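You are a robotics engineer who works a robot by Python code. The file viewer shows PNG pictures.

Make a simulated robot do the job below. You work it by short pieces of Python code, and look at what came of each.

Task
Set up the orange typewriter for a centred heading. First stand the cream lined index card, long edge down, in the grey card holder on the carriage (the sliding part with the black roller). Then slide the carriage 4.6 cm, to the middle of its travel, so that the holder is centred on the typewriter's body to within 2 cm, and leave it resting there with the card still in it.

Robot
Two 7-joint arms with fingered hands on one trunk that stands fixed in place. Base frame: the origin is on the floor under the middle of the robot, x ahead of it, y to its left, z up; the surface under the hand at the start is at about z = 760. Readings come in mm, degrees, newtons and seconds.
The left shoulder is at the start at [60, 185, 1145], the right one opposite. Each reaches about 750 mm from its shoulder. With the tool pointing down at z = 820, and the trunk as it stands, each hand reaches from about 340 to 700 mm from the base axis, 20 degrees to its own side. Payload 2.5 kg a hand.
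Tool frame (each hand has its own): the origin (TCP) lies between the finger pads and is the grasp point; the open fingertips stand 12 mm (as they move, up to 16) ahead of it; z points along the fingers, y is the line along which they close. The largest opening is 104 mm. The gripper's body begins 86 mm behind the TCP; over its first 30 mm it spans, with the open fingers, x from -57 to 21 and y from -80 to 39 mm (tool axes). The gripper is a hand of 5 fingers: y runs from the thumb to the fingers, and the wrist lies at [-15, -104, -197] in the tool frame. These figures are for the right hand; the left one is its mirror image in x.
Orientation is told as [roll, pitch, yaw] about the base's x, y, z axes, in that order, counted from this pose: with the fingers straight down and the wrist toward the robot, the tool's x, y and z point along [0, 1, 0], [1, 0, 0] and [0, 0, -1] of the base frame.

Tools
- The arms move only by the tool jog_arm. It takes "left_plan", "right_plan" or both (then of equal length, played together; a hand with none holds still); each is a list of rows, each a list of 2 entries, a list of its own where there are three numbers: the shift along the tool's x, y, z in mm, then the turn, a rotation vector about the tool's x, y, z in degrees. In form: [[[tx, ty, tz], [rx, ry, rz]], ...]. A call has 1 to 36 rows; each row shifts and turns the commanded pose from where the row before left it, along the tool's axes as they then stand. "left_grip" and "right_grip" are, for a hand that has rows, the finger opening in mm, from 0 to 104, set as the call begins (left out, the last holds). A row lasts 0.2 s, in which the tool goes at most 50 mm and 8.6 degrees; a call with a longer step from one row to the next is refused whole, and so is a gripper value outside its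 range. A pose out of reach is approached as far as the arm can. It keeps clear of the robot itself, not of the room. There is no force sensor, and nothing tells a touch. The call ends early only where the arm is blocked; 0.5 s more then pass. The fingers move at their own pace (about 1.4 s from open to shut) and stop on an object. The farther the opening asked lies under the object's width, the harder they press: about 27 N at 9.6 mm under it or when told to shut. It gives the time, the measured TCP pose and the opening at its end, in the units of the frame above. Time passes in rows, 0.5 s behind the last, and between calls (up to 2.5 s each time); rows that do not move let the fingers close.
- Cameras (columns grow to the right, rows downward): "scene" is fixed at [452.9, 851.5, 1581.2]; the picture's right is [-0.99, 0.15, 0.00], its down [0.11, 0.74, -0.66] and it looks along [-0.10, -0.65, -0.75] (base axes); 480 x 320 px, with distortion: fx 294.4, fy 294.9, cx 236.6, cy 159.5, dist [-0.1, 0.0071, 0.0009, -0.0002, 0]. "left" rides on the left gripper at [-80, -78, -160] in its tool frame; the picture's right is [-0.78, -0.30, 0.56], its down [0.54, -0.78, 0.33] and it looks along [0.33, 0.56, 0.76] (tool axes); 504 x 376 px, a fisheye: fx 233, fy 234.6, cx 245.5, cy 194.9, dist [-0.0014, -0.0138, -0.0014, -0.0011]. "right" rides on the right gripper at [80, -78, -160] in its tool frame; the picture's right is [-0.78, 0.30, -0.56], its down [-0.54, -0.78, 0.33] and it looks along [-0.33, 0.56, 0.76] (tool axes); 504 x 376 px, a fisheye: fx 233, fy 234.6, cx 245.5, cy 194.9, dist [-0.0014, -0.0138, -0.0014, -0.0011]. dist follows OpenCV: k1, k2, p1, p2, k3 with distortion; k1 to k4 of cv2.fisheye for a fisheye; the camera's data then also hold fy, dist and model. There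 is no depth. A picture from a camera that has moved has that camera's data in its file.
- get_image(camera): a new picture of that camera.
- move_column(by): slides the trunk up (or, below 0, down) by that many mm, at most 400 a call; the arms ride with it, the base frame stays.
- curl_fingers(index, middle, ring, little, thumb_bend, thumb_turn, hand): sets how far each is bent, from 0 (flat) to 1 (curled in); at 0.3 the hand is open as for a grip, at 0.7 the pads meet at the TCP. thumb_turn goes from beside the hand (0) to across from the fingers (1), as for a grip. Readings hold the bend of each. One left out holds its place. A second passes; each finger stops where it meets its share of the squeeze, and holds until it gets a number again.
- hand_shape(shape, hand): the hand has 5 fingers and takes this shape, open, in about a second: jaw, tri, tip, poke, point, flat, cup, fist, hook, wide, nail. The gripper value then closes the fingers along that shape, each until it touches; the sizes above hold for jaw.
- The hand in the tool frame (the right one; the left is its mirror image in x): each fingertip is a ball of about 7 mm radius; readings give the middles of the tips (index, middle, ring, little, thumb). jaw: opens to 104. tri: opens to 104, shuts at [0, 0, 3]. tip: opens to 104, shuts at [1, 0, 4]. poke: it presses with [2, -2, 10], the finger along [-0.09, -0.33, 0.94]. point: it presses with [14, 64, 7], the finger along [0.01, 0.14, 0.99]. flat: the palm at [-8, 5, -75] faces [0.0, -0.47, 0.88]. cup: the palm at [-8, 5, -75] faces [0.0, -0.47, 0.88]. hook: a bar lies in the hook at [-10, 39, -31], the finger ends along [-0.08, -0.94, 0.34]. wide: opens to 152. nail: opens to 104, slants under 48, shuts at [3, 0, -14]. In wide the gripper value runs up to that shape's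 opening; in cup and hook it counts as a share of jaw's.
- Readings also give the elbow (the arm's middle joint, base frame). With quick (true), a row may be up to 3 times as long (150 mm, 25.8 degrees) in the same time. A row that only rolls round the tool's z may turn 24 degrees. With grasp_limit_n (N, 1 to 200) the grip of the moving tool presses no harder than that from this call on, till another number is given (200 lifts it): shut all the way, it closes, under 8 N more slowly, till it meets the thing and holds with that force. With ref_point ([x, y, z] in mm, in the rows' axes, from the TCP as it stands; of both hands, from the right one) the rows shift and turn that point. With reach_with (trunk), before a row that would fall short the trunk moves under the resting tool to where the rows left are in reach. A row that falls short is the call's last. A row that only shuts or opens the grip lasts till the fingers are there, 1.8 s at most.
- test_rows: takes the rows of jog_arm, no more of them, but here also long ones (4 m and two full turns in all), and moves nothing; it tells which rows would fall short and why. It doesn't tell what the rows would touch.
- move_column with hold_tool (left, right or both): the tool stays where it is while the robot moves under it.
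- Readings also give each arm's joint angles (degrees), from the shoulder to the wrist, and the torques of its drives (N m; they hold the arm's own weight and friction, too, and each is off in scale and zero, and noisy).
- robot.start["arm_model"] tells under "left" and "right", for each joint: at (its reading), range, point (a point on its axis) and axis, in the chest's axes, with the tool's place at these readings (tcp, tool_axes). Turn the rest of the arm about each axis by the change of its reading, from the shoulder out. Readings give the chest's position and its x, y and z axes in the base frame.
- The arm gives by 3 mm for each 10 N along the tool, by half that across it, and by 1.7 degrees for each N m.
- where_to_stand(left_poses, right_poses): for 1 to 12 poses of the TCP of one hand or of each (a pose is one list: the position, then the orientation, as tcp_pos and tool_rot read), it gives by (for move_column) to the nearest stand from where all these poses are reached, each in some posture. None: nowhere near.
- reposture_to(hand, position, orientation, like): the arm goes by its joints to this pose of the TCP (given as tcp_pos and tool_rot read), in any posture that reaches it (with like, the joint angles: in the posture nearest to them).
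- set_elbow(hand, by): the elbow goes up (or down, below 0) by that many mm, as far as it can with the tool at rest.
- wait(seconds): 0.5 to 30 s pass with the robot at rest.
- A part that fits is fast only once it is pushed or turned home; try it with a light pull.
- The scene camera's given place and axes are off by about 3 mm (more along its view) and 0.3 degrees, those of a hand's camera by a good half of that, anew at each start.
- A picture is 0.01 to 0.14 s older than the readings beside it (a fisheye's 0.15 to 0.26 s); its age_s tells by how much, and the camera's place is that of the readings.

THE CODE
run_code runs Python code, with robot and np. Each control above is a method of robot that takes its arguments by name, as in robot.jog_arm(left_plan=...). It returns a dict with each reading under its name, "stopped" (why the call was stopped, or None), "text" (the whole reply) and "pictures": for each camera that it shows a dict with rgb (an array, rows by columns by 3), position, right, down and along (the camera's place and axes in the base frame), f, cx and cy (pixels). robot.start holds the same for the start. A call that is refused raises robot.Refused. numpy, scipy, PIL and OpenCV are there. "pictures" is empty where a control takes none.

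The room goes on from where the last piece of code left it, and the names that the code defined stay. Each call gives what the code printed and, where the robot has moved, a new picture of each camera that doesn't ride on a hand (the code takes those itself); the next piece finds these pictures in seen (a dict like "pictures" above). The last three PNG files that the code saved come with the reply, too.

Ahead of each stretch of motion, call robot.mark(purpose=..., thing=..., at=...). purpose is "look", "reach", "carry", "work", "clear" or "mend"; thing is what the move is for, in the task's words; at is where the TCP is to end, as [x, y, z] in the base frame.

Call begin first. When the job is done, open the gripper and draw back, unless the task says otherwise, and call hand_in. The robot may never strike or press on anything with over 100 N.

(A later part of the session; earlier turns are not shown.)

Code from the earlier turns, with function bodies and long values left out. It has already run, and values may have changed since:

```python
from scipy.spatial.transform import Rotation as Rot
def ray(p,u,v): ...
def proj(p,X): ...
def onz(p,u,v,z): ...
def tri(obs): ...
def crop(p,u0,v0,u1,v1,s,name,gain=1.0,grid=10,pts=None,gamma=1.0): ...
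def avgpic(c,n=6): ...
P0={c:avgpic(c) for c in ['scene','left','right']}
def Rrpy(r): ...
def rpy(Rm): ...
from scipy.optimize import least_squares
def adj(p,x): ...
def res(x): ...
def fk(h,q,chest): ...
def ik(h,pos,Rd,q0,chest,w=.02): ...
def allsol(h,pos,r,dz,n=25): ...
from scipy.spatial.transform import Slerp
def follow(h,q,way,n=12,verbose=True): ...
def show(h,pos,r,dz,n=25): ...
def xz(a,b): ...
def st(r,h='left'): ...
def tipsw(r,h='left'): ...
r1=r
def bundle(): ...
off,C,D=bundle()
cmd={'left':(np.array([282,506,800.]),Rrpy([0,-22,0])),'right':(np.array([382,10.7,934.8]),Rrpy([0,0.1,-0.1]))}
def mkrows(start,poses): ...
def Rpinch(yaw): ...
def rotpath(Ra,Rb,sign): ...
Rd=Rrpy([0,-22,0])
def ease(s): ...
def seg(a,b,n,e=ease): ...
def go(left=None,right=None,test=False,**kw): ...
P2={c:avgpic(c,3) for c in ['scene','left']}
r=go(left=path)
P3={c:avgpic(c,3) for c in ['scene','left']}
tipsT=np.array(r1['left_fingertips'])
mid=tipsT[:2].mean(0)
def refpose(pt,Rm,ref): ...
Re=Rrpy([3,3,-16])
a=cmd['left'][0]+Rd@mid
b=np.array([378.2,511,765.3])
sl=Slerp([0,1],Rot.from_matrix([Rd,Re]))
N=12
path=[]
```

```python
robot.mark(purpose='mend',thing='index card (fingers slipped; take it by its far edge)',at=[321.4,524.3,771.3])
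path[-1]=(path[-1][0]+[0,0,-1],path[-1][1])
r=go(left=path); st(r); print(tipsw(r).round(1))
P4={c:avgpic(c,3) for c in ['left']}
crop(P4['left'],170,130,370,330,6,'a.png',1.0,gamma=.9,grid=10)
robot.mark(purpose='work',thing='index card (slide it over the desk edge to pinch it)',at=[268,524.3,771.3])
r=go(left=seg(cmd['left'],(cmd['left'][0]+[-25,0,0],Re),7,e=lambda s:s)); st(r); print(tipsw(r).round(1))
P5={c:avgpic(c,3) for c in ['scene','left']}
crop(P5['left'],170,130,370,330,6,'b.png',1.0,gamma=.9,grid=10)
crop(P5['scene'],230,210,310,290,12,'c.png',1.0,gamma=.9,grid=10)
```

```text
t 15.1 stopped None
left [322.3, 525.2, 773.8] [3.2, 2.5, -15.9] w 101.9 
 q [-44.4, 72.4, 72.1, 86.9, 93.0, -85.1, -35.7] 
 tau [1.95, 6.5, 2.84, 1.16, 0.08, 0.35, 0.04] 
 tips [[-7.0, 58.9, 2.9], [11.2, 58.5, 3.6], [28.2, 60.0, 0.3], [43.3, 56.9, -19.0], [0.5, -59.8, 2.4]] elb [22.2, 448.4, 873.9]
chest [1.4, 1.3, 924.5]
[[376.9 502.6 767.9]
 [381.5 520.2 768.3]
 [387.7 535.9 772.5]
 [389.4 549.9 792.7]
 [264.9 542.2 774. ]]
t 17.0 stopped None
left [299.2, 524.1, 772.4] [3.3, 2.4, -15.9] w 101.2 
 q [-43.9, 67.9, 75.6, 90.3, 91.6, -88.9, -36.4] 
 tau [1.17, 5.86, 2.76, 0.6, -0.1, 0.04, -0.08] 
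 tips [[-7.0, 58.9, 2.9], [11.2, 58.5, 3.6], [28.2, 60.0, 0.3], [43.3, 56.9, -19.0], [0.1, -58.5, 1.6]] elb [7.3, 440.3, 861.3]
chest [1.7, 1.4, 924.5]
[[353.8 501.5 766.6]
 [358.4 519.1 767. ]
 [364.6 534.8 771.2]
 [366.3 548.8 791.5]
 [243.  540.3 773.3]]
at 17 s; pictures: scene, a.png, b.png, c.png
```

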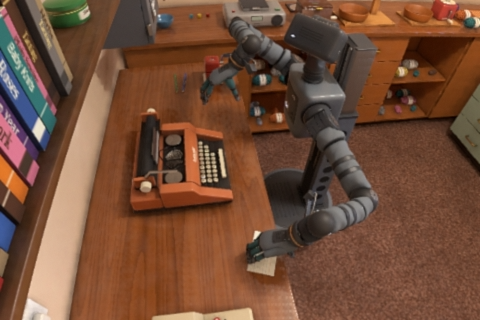

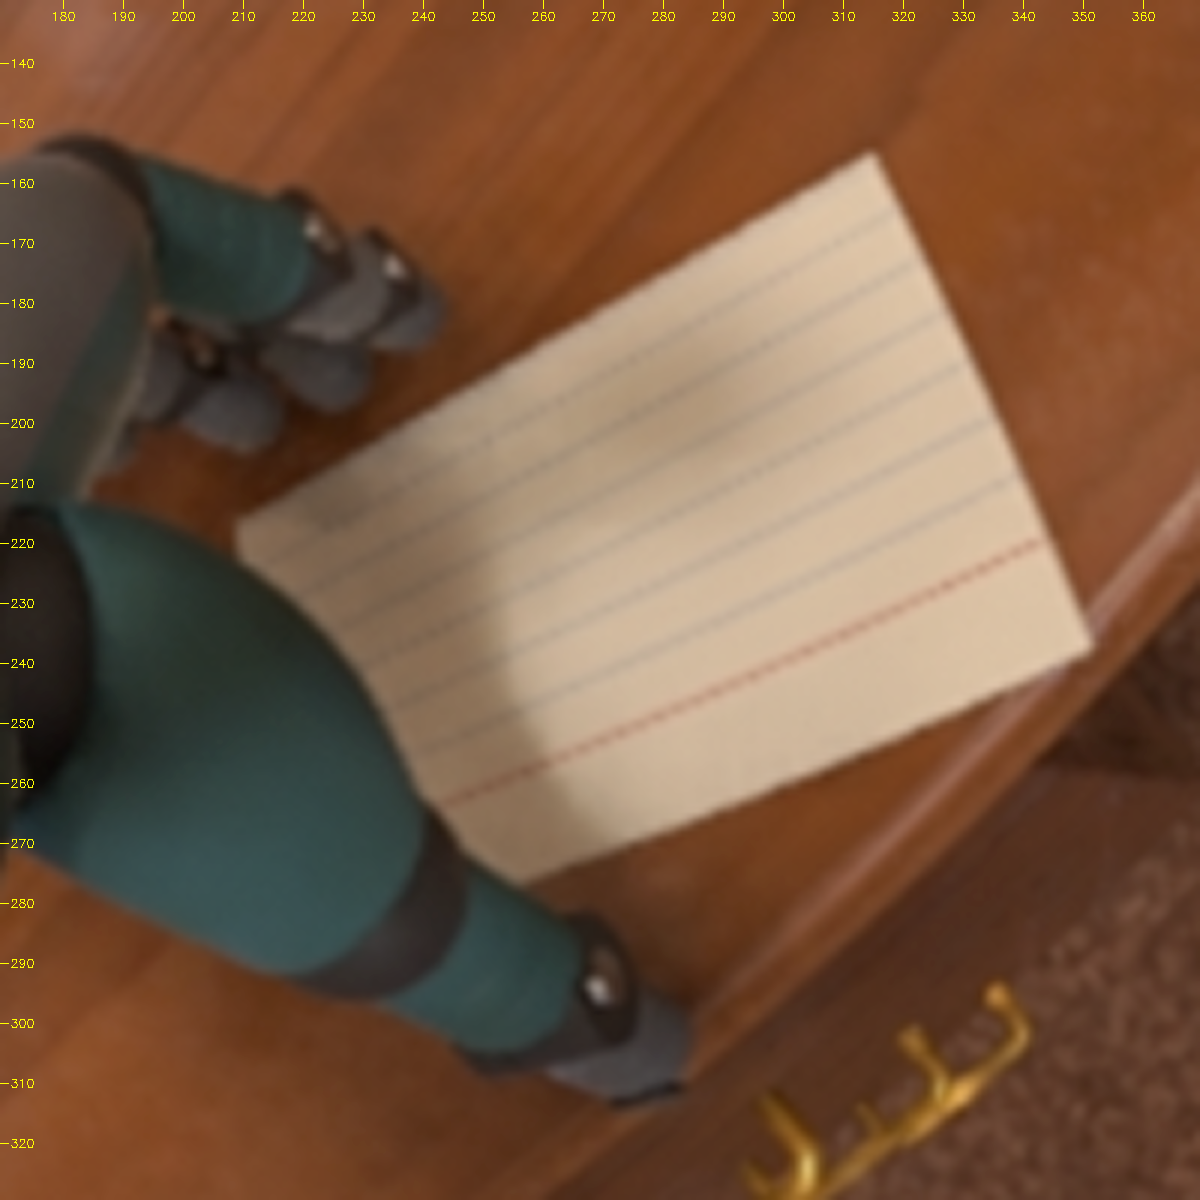

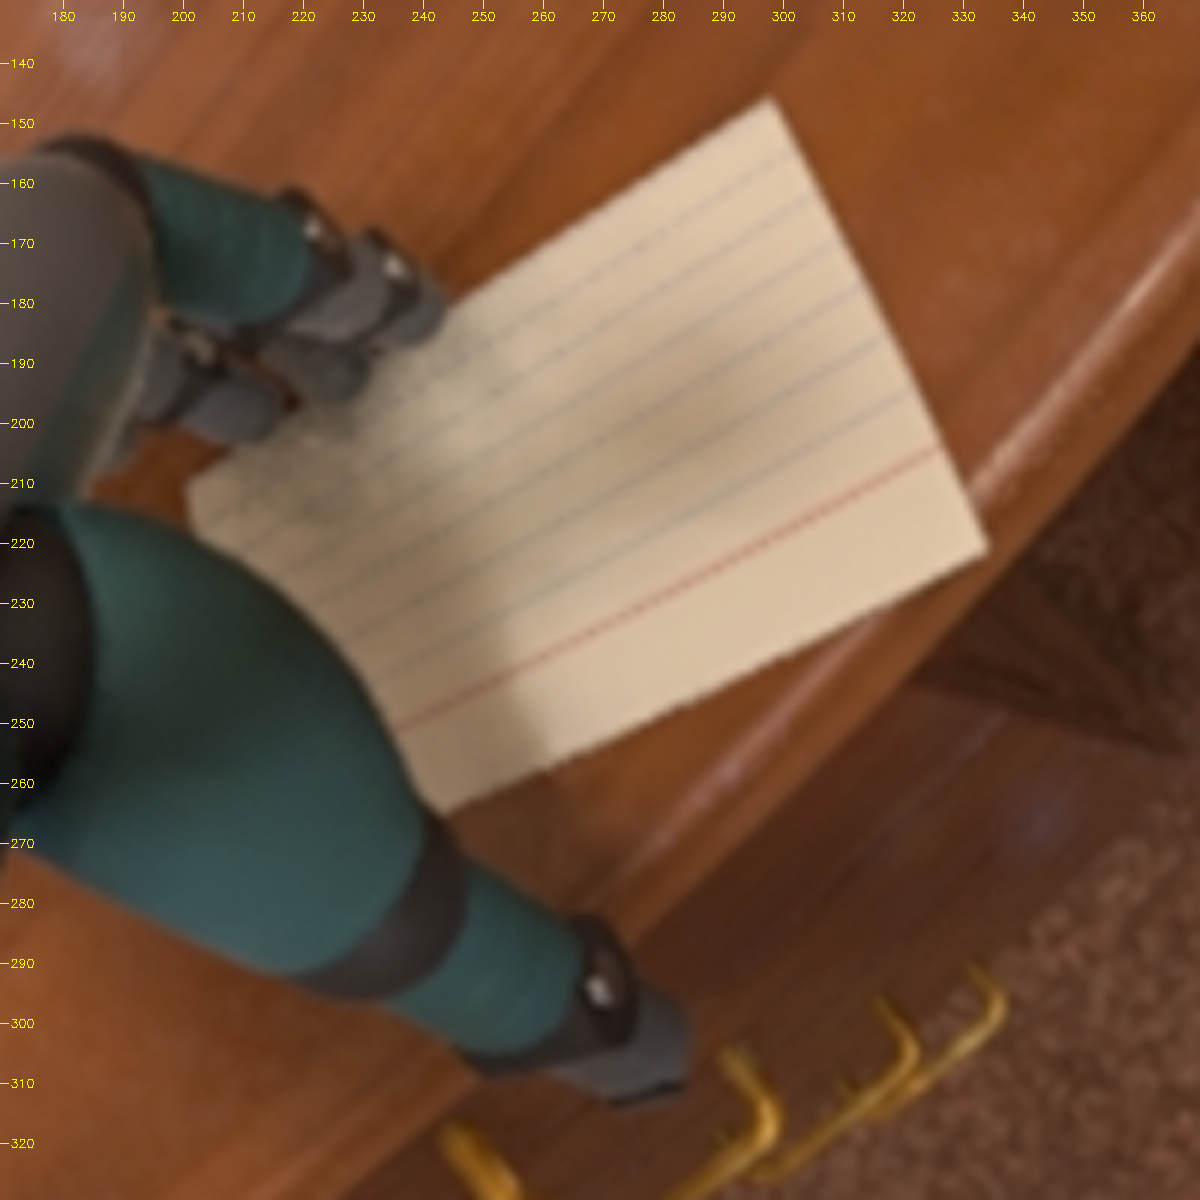

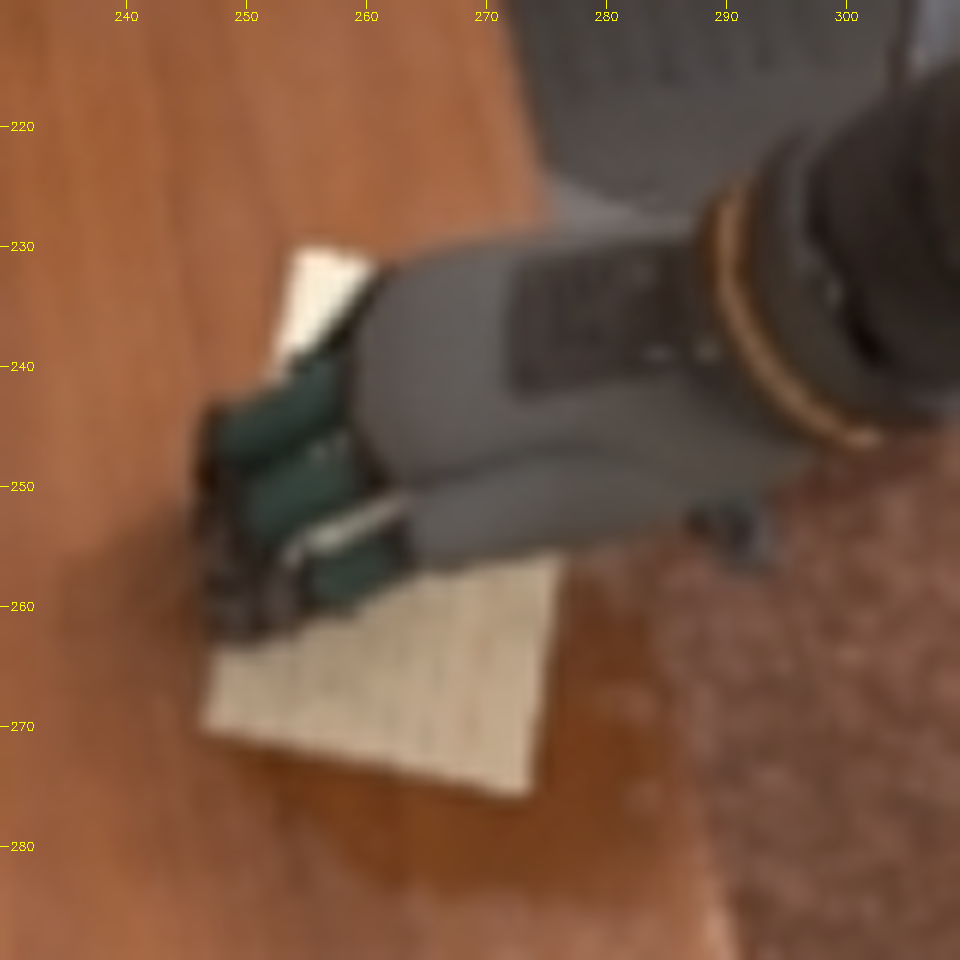

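```python
def cam(p,c): return adj(p,off[c])
L4,L5,S5=cam(P4['left'],'left'),cam(P5['left'],'left'),cam(P5['scene'],'scene')
c4=[onz(L4,u,v,760) for u,v in [(315.3,154.3),(352,237.8),(208.8,216.5)]]
c5=[onz(L5,u,v,760) for u,v in [(297.7,145.3),(334.5,221.2),(200.3,210.3)]]
print(np.round(c4,1)); print(np.round(c5,1))
print([onz(S5,u,v,760).round(1) for u,v in [(254,229.8),(273.5,276),(246,270.3)]])
for cc in (c4,c5):
    a_=cc[2]-cc[0]; print(np.linalg.norm(a_),np.linalg.norm(cc[1]-cc[0]),np.degrees(np.arctan2(a_[0],a_[1])),(cc[1]+cc[2])/2)
a_=(c5[2]-c5[0]); a_/=np.linalg.norm(a_); n_=np.array([a_[1],-a_[0],0])
print('tips beyond far edge',((tipsw(r)-c5[0])@n_).round(1))
crop(P5['left'],195,160,265,220,18,'a.png',1.2,gamma=.8,grid=10,pts=proj(L5,np.r_[tipsw(r),tipsw(r)-[0,0,7]]))
crop(P0['right'],195,150,315,325,7,'b.png',2.2,gamma=.7,grid=10)
```

```text
[[335.7 435.3 760. ]
 [264.7 465.6 760. ]
 [385.9 552.8 760. ]]
[[331.5 437.7 760. ]
 [259.3 465.3 760. ]
 [377.1 556.9 760. ]]
[array([334.1, 437.4, 760. ]), array([306.2, 586. , 760. ]), array([379.2, 558.5, 760. ])]
127.75726932237852 77.14806620911745 23.138290840954568 [325.3019756  509.20510768 760.        ]
127.62748529789006 77.30239727451713 20.94146748065885 [318.19201881 511.09549205 760.        ]
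tips beyond far edge [  -2.    -3.9   -3.7   -7.2 -119.3]
at 17 s; pictures: a.png, b.png
```

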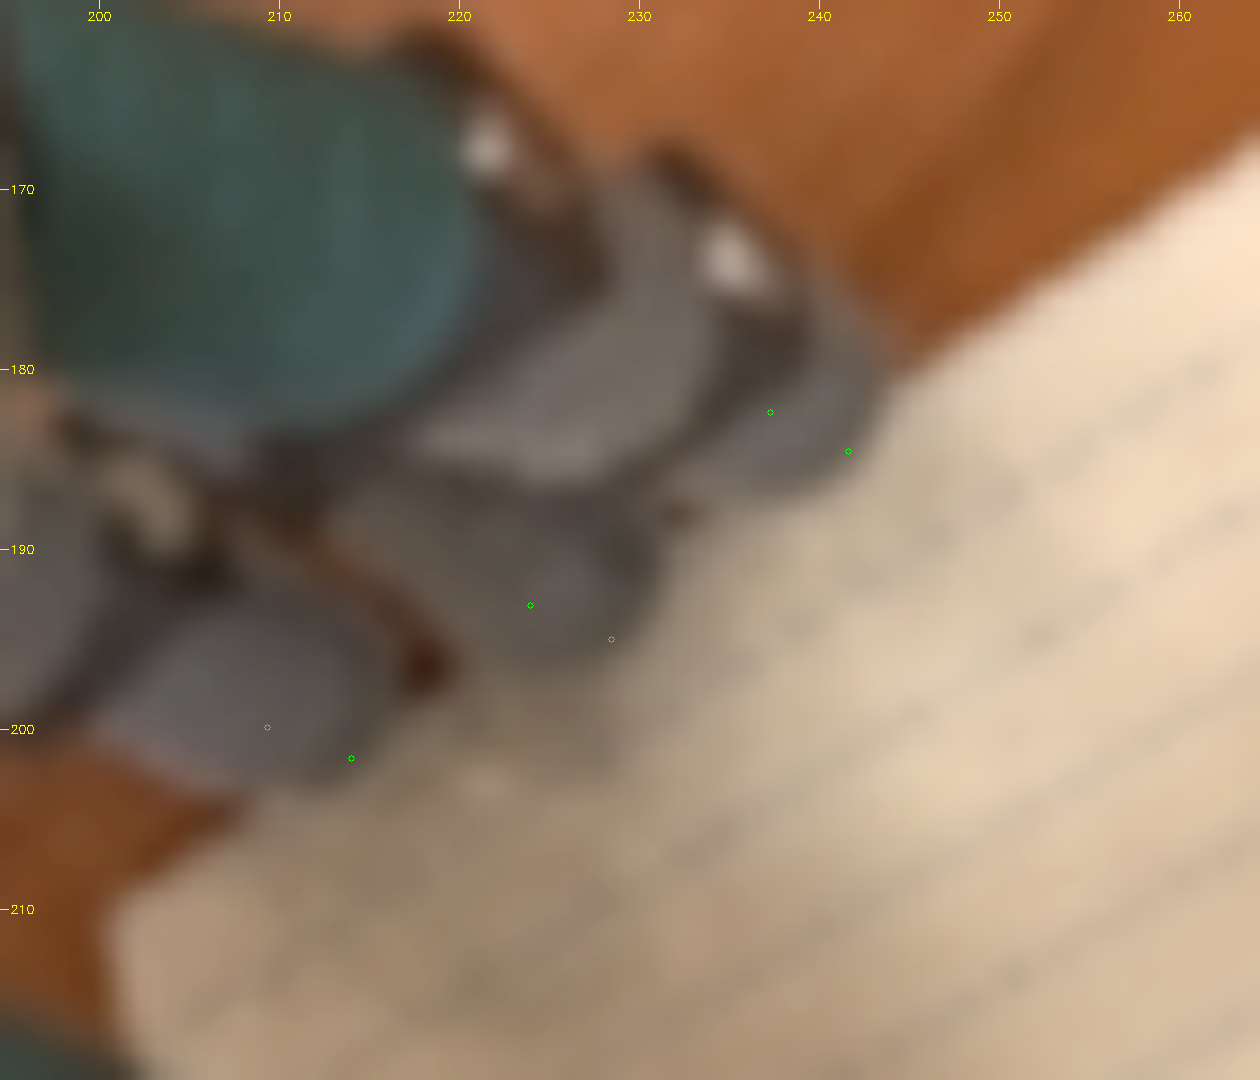

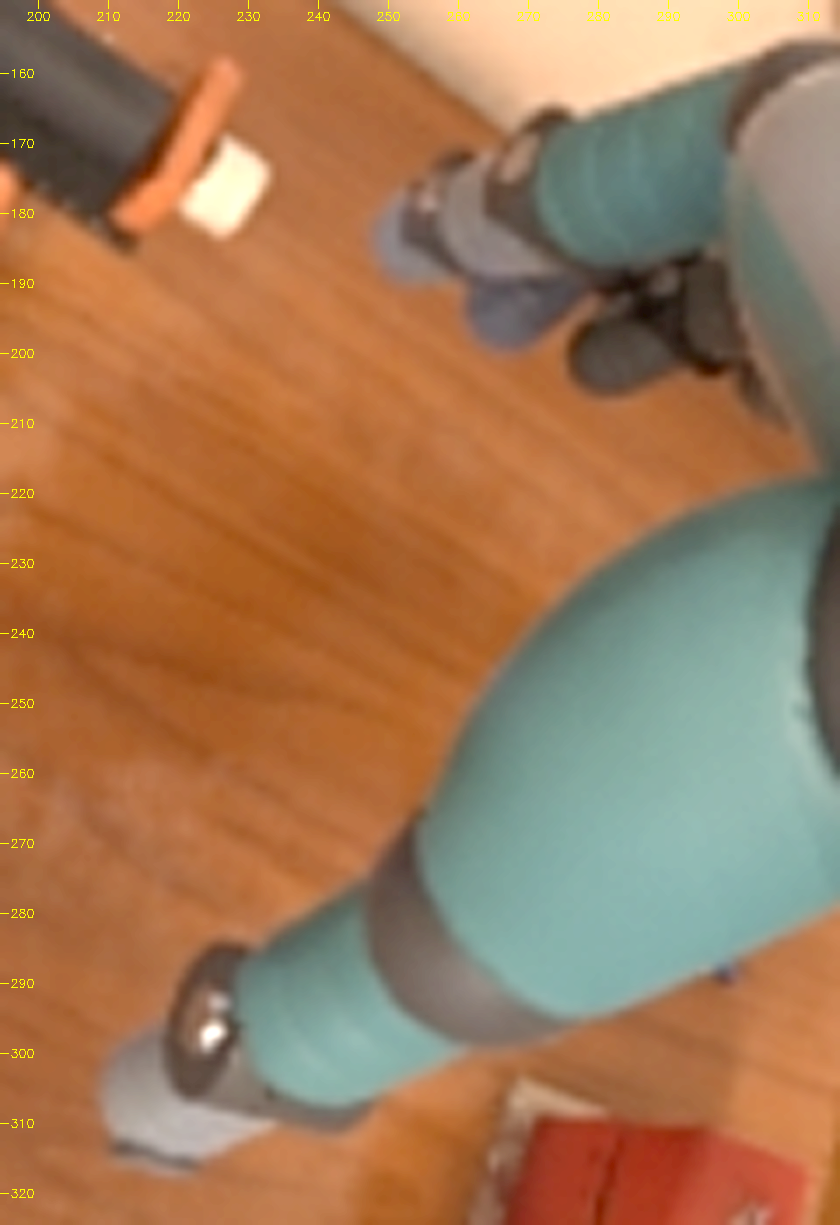

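```python
def cardfit(p,guess,z=760,show=None):
    # corners FR,NR,NL,FL from sub-pixel edges of the bright card; guess=(cx,cy,ang)
    im=p['rgb'].astype(np.float32); g=im[...,2]
    from scipy.ndimage import map_coordinates as mc
    cx,cy,an=guess
    for it,W in enumerate([9,4,2.5]):
        a=np.array([np.sin(np.radians(an)),np.cos(np.radians(an)),0]); n=np.array([a[1],-a[0],0]); c=np.array([cx,cy,z]); E=[]
        for nv,tv,h,l in [(n,a,38.3,58),(-n,a,38.3,58),(a,n,63.7,33),(-a,n,63.7,33)]:
            for t in np.arange(-l,l+1,3.):
                d=np.arange(-W,W+.01,.25); X=c+tv*t+np.outer(h+d,nv); uv=proj(p,X)
                pr=mc(g,uv[:,::-1].T,order=1); red=mc(im[...,0],uv[:,::-1].T,order=1)
                if pr[0]<75 or pr[-1]>.62*pr[0] or red[-1]<1.25*pr[-1] or red[0]<1.12*pr[0]: continue
                m=(pr[:3].mean()+pr[-3:].mean())/2; i=np.where(pr>m)[0].max()
                if i>=len(d)-1: continue
                dd=d[i]+.25*(pr[i]-m)/(pr[i]-pr[i+1]); E.append((c+tv*t+(h+dd)*nv,(nv@a).round(),(nv@n).round(),h))
        def f(x):
            a=np.array([np.sin(np.radians(x[2])),np.cos(np.radians(x[2])),0]); n=np.array([a[1],-a[0],0])
            return [(X-[x[0],x[1],z])@(sa*a+sn*n)-h for X,sa,sn,h in E]
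        s=least_squares(f,[cx,cy,an],loss='cauchy',f_scale=.5); cx,cy,an=s.x
    return s.x.round(2),len(E),np.median(np.abs(s.fun)).round(2)
print(cardfit(L4,(325,509,23)),cardfit(L5,(318,511,21)))
r=go(left=seg(cmd['left'],(cmd['left'][0]+[-14,0,0],Re),5,e=lambda s:s)); st(r); print(tipsw(r).round(1))
P6={c:avgpic(c,3) for c in ['scene','left']}; L6=cam(P6['left'],'left')
crop(P6['left'],170,130,370,330,6,'b.png',1.0,gamma=.9,grid=10)
print(cardfit(L6,(311,511,21)))
```

```text
(array([325.21, 509.34,  23.1 ]), 85, np.float64(0.09)) (array([318.04, 511.  ,  21.01]), 76, np.float64(0.07))
t 18.4 stopped None
left [284.1, 523.9, 774.3] [3.1, 2.2, -15.9] w 101.5 
 q [-43.7, 65.4, 77.9, 92.0, 91.1, -91.2, -37.1] 
 tau [0.61, 5.67, 2.95, 1.11, -0.21, -0.39, -0.03] 
 tips [[-7.0, 58.9, 2.9], [11.2, 58.5, 3.6], [28.2, 60.0, 0.3], [43.3, 56.9, -19.0], [-0.8, -59.5, 1.9]] elb [0.8, 437.9, 855.6]
chest [1.6, 1.2, 924.5]
[[338.7 501.2 768.8]
 [343.3 518.9 769.1]
 [349.5 534.6 773.2]
 [351.1 548.7 793.4]
 [226.7 539.5 774.6]]
(array([312.23, 510.9 ,  20.56]), 75, np.float64(0.09))
at 18 s; pictures: scene, b.png
```

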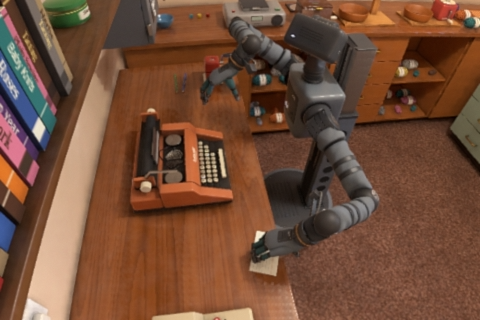

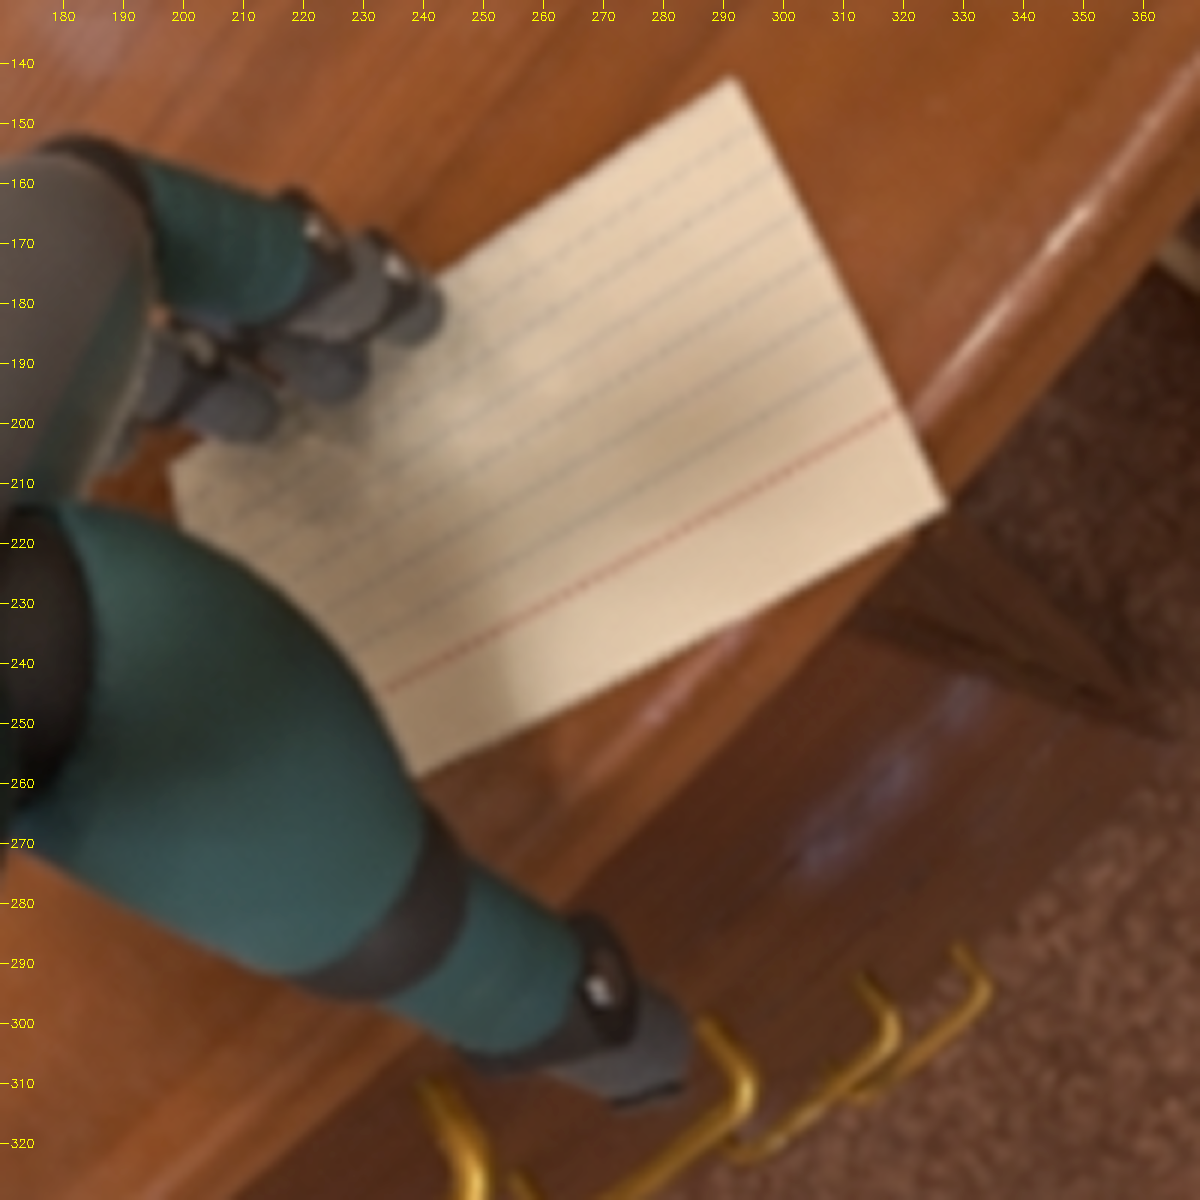

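```python
r=go(left=seg(cmd['left'],(cmd['left'][0]+[-15,0,0],Re),6,e=lambda s:s)); st(r); print(tipsw(r).round(1))
P7={c:avgpic(c,3) for c in ['scene','left']}; L7=cam(P7['left'],'left')
crop(P7['left'],170,110,370,310,6,'b.png',1.0,gamma=.9,grid=10)
print(cardfit(L7,(305,511,20.5)))
```

```text
t 20.1 stopped None
left [268.7, 523.5, 774.8] [3.1, 2.3, -15.9] w 101.7 
 q [-43.7, 62.9, 80.3, 93.8, 90.6, -93.7, -37.7] 
 tau [0.27, 5.68, 2.43, 0.79, -0.02, -0.25, -0.08] 
 tips [[-7.0, 58.9, 2.9], [11.2, 58.5, 3.6], [28.2, 60.0, 0.3], [43.3, 56.9, -19.0], [-0.8, -59.5, 1.9]] elb [-9.6, 435.0, 845.3]
chest [1.4, 1.3, 924.5]
[[323.3 500.8 769.2]
 [327.9 518.5 769.5]
 [334.1 534.2 773.6]
 [335.8 548.3 793.8]
 [211.3 539.1 775.2]]
(array([311.65, 511.39,  20.32]), 76, np.float64(0.1))
at 20 s; pictures: scene, b.png
```

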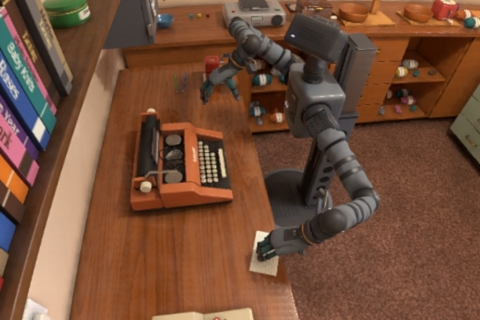

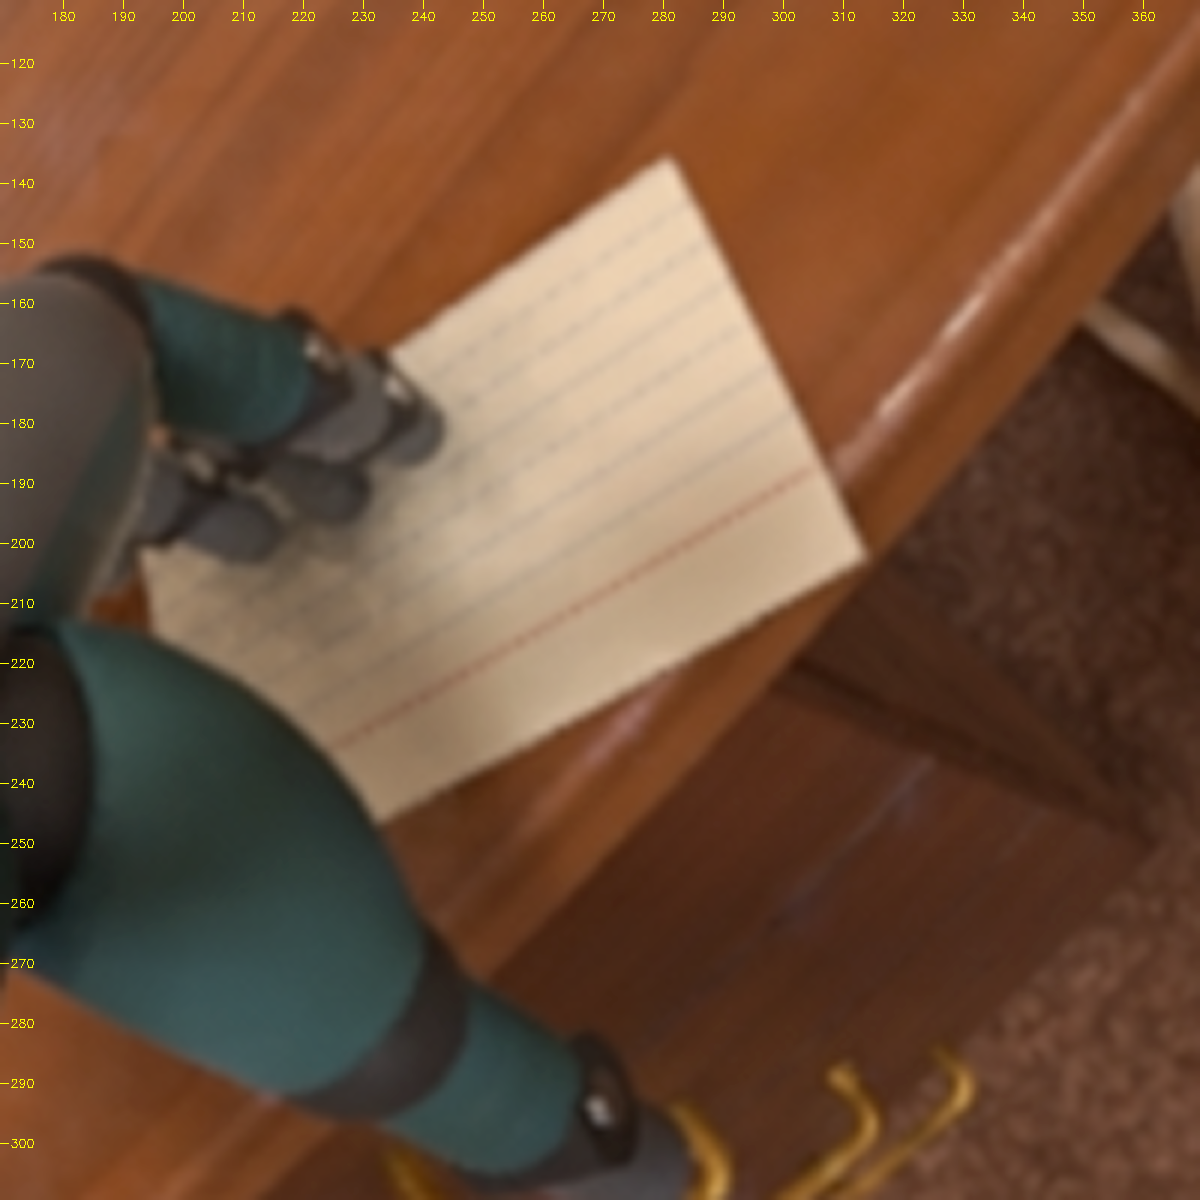

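```python
tipsT=np.array([[-6.5,58.5,3.1],[11.3,59.3,4.0],[28.2,60,.3],[43.3,56.9,-19],[0,-59.3,2]]); mid=tipsT[:2].mean(0)
Rf=Rrpy([0,-52,-12])
a=cmd['left'][0]+Re@mid; b=np.array([324.5,511,765.0]); print(a)
sl=Slerp([0,1],Rot.from_matrix([Re,Rf])); N=12; path=[]
for s in np.linspace(0,1,N+1)[1:]:
    pt=a+(b-a)*s; pt[2]+=13*np.sin(np.pi*s)**.8 if s<1 else 0
    path.append(refpose(pt,sl(ease(np.clip((s-.04)/.92,0,1))).as_matrix(),mid))
print([ (p+Rm@tipsT[4]).round(0).tolist() for p,Rm in path])
t=go(left=path,test=True); print(t)
if t.startswith('every'):
    robot.mark(purpose='mend',thing='index card (tips slipped; lay the pads on it)',at=[float(x) for x in path[-1][0]])
    r=go(left=path); st(r); print(cmd['left'][0],(np.array(r['left_tcp_pos'])+tipsT@Rrpy(r['left_tool_rot']).T).round(1))
    P8={c:avgpic(c,3) for c in ['left']}; L8=cam(P8['left'],'left')
    crop(P8['left'],170,110,370,310,6,'a.png',1.2,gamma=.8,grid=10)
    print(cardfit(L8,(311.6,511.4,20.3)))
```

```text
[324.43641709 510.64526752 764.76986363]
[[210.0, 541.0, 776.0], [210.0, 541.0, 774.0], [210.0, 540.0, 767.0], [211.0, 539.0, 757.0], [214.0, 538.0, 744.0], [219.0, 536.0, 730.0], [226.0, 533.0, 716.0], [233.0, 530.0, 704.0], [241.0, 528.0, 693.0], [247.0, 525.0, 684.0], [251.0, 524.0, 678.0], [252.0, 524.0, 673.0]]
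every row is in reach
left fingertips at the last pose, as now bent (base frame): [[322.0, 503.0, 765.0], [327.0, 519.0, 765.0], [328.0, 536.0, 768.0], [314.0, 554.0, 777.0], [251.0, 524.0, 672.0]]
t 23.0 stopped None
left [286.2, 515.0, 722.2] [-0.1, -51.9, -12.2] w 101.7 
 q [-18.0, 30.2, 76.4, 81.6, 112.3, -82.7, -74.3] 
 tau [-0.1, 8.14, 1.91, 3.33, 0.72, 0.22, 0.04] 
 tips [[-6.4, 58.8, 2.3], [10.4, 59.7, 3.9], [28.2, 60.0, 0.3], [43.3, 56.9, -19.0], [-0.8, -59.5, 1.9]] elb [-3.8, 335.7, 710.0]
chest [0.9, 1.7, 926.3]
[285.79466538 516.77345542 720.77176485] [[322.5 500.5 766.3]
 [327.4 517.6 766.4]
 [328.6 534.7 769.2]
 [315.1 553.1 778.7]
 [252.  522.4 674.3]]
(array([311.54, 511.71,  14.97]), 1, np.float64(0.0))
at 23 s; pictures: scene, a.png
```

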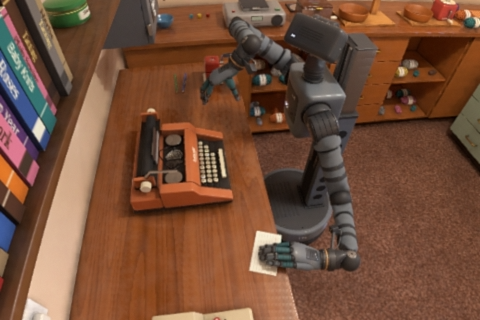

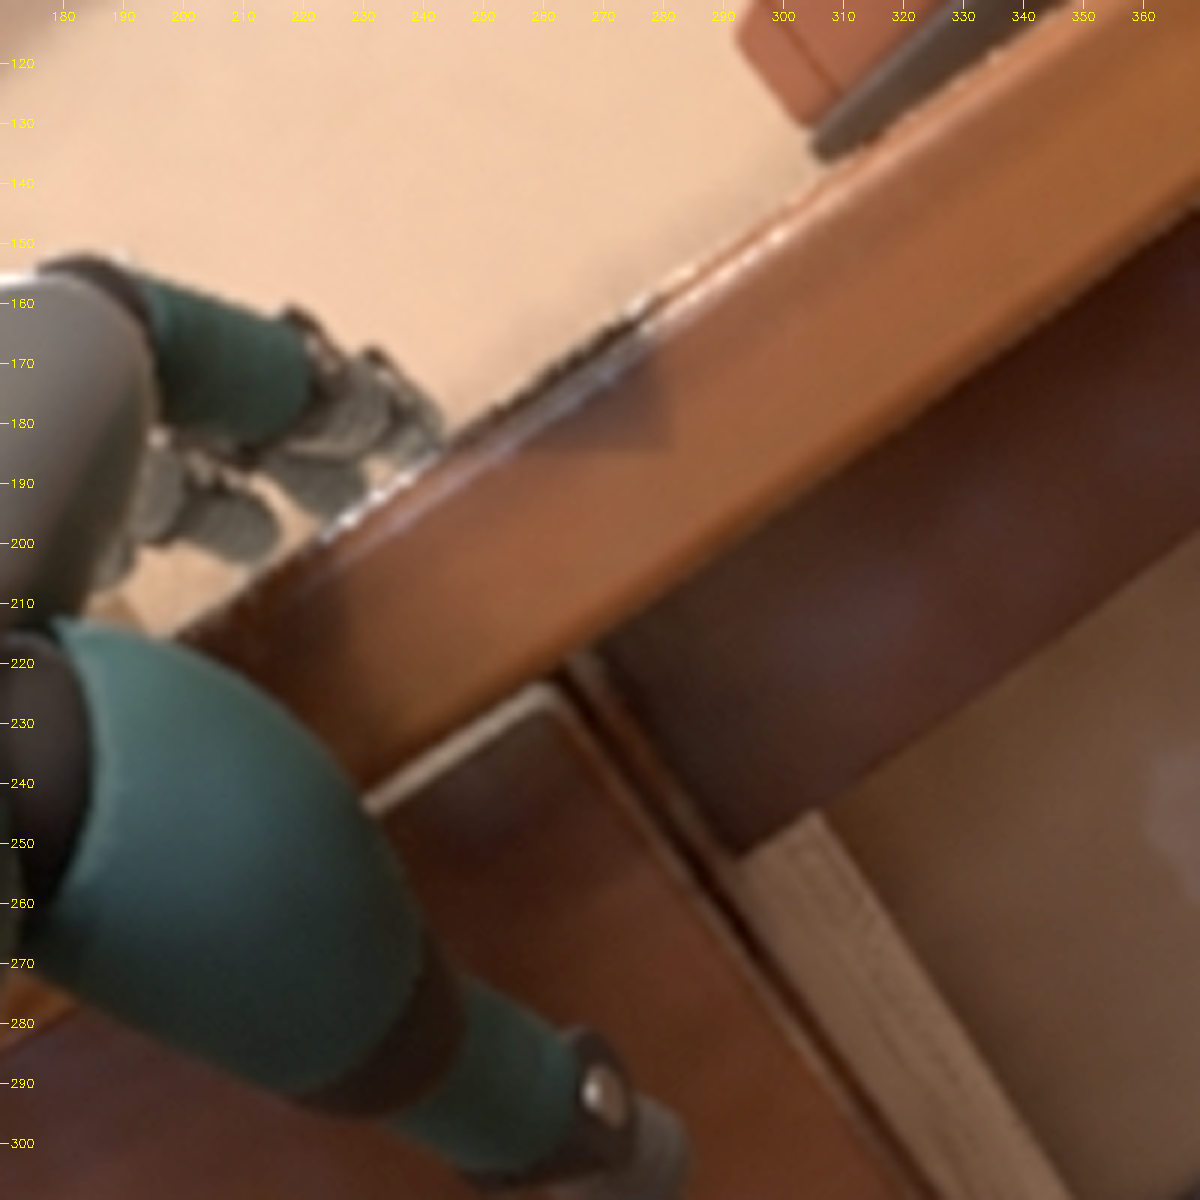

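```python
print(L8['position'])
S8=cam(avgpic('scene',3),'scene'); print('before',cardfit(S8,(312,512,20.3)), 'start',cardfit(cam(P0['scene'],'scene'),(325,510,23)))
robot.mark(purpose='work',thing='index card (slide it over the desk edge to pinch it)',at=[float(x) for x in cmd['left'][0]+[-33,0,-1]])
r=go(left=seg((cmd['left'][0]+[0,0,-.7],Rf),(cmd['left'][0]+[-16,0,-.7],Rf),5,e=lambda s:s)); st(r); print(cmd['left'][0])
S9=cam(avgpic('scene',3),'scene'); 
for g in [311,303,296]: print(cardfit(S9,(g,512,20.3)))
crop(S9,235,215,315,290,12,'a.png',1.0,gamma=.9,grid=10)
p=avgpic('left',2); crop(p,170,110,370,310,6,'b.png',1.2,gamma=.8,grid=10)
```

```text
[ 97.87241273 473.78471826 758.7837122 ]
before (array([313.87, 512.31,  20.11]), 92, np.float64(0.15)) start (array([325.84, 510.02,  22.73]), 124, np.float64(0.14))
t 24.3 stopped None
left [270.5, 516.1, 722.9] [-0.3, -52.2, -12.0] w 104.4 
 q [-20.5, 29.6, 78.2, 81.6, 114.4, -83.6, -74.8] 
 tau [-1.06, 7.94, 1.94, 2.91, 0.45, 0.09, -0.03] 
 tips [[-5.9, 58.1, 3.7], [10.4, 59.7, 3.9], [28.2, 60.0, 0.3], [43.3, 56.9, -19.0], [-0.2, -58.8, 1.8]] elb [-14.0, 333.3, 713.1]
chest [0.8, 1.5, 924.8]
[269.79466538 516.77345542 720.07176485]
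(array([304.6 , 512.81,  19.78]), 93, np.float64(0.16))
(array([304.57, 512.85,  19.8 ]), 93, np.float64(0.15))
(array([304.44, 512.91,  19.9 ]), 93, np.float64(0.15))
at 24 s; pictures: scene, a.png, b.png
```

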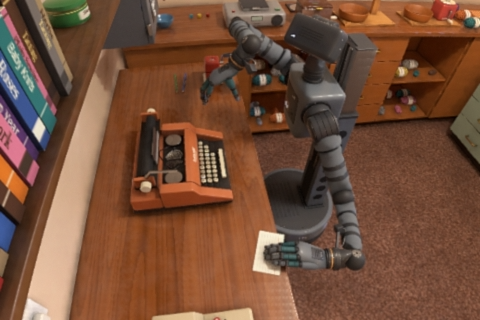

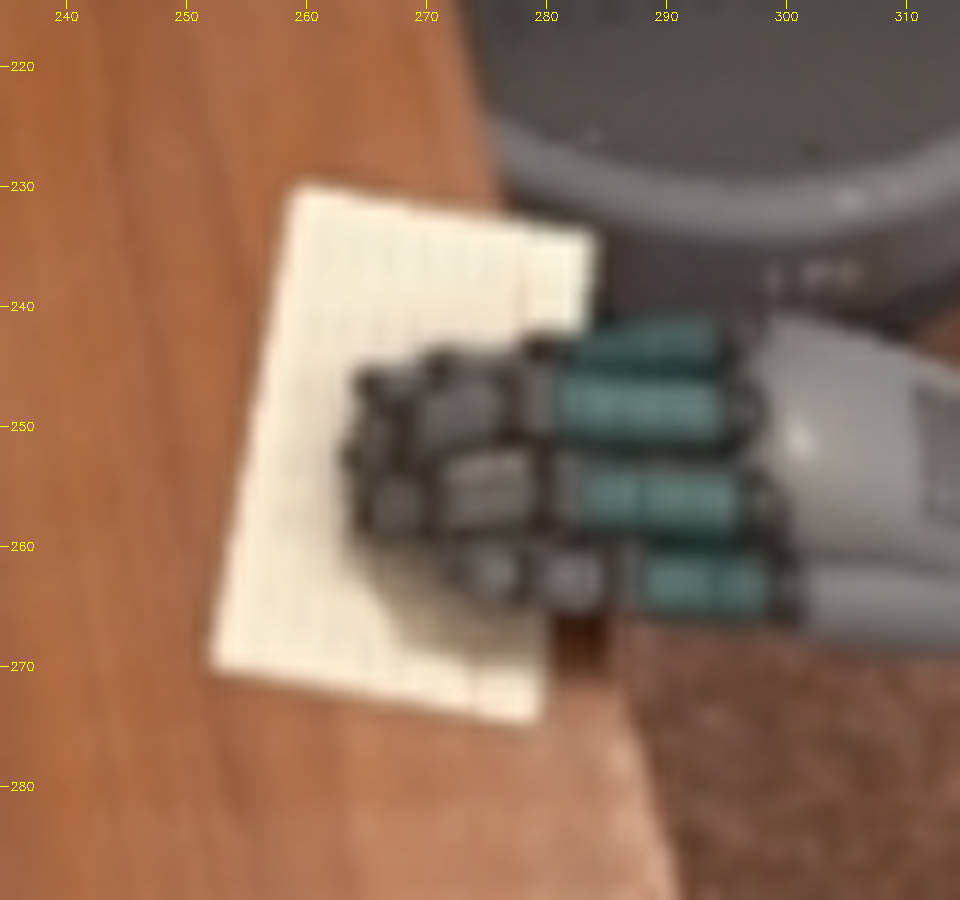

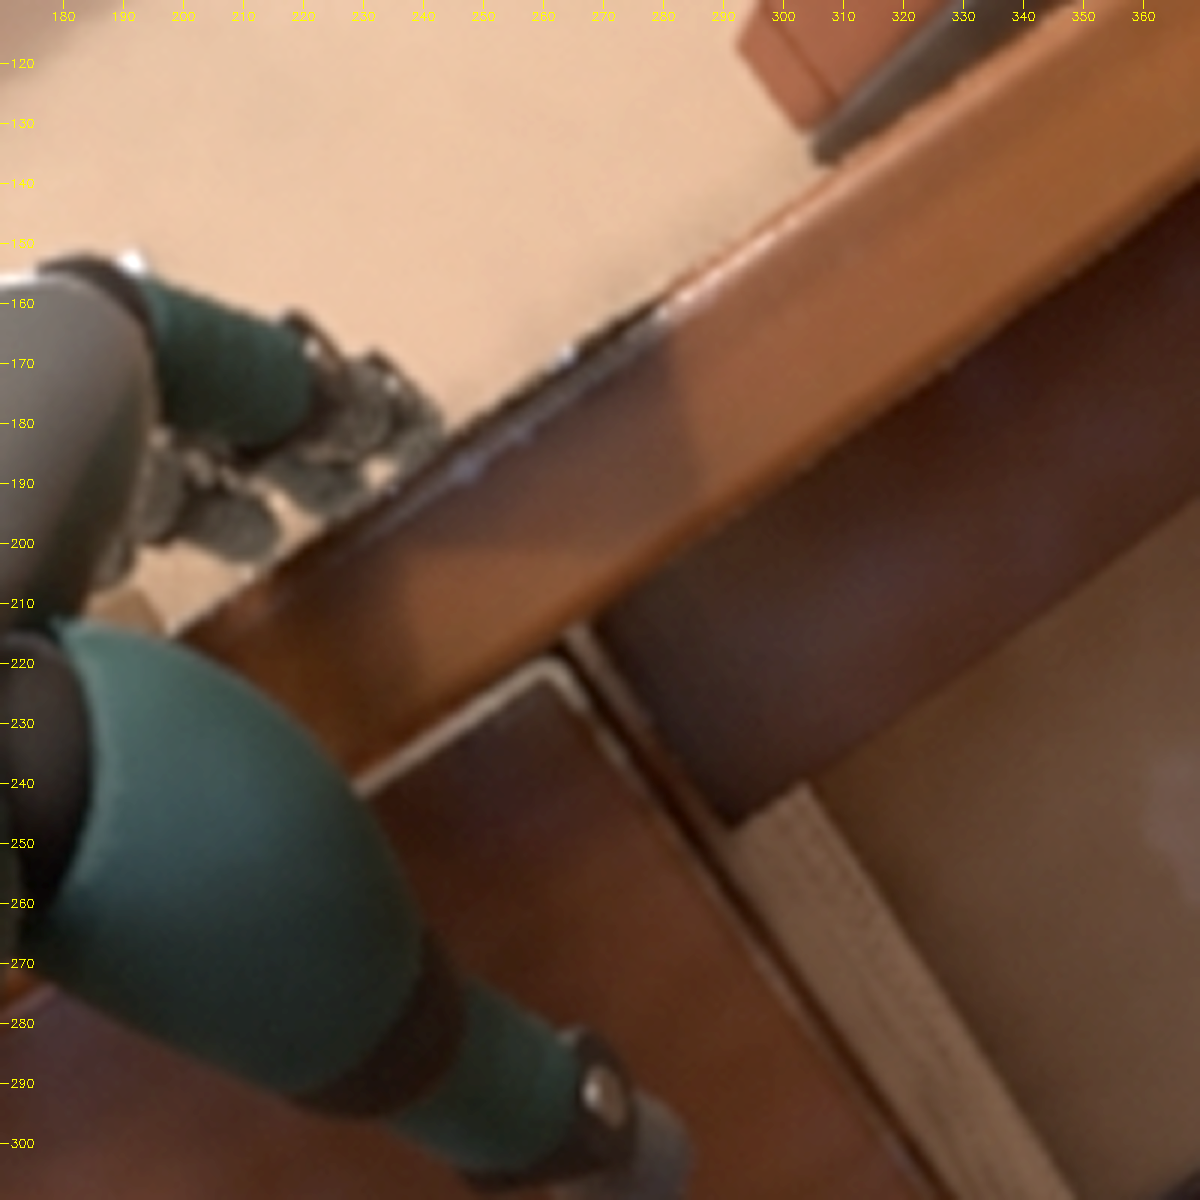

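```python
r=go(left=seg(cmd['left'],(cmd['left'][0]+[-16,0,0],Rf),8,e=lambda s:s)); st(r); print(cmd['left'][0])
S10=cam(avgpic('scene',3),'scene'); 
for g in [302,296,289]: print(cardfit(S10,(g,512,19.8)))
crop(S10,235,215,315,290,12,'a.png',1.0,gamma=.9,grid=10)
p=avgpic('left',2); crop(p,170,110,370,310,6,'b.png',1.2,gamma=.8,grid=10)
```

```text
t 26.4 stopped None
left [254.0, 515.7, 722.8] [0.0, -52.2, -12.1] w 101.3 
 q [-22.2, 28.8, 80.6, 81.4, 115.7, -85.8, -75.3] 
 tau [-1.64, 6.72, 1.66, 2.07, -0.37, -0.04, -0.09] 
 tips [[-6.4, 55.8, 3.2], [11.4, 57.1, 4.2], [28.2, 60.0, 0.3], [43.3, 56.9, -19.0], [-0.2, -58.8, 1.8]] elb [-20.2, 333.0, 716.3]
chest [0.6, 1.1, 924.9]
[253.79466538 516.77345542 720.07176485]
(array([193.49, 545.9 ,  19.24]), 38, np.float64(0.16))
(array([288.6 , 512.68,  19.39]), 78, np.float64(0.11))
(array([288.35, 512.78,  19.43]), 78, np.float64(0.11))
at 26 s; pictures: scene, a.png, b.png
```

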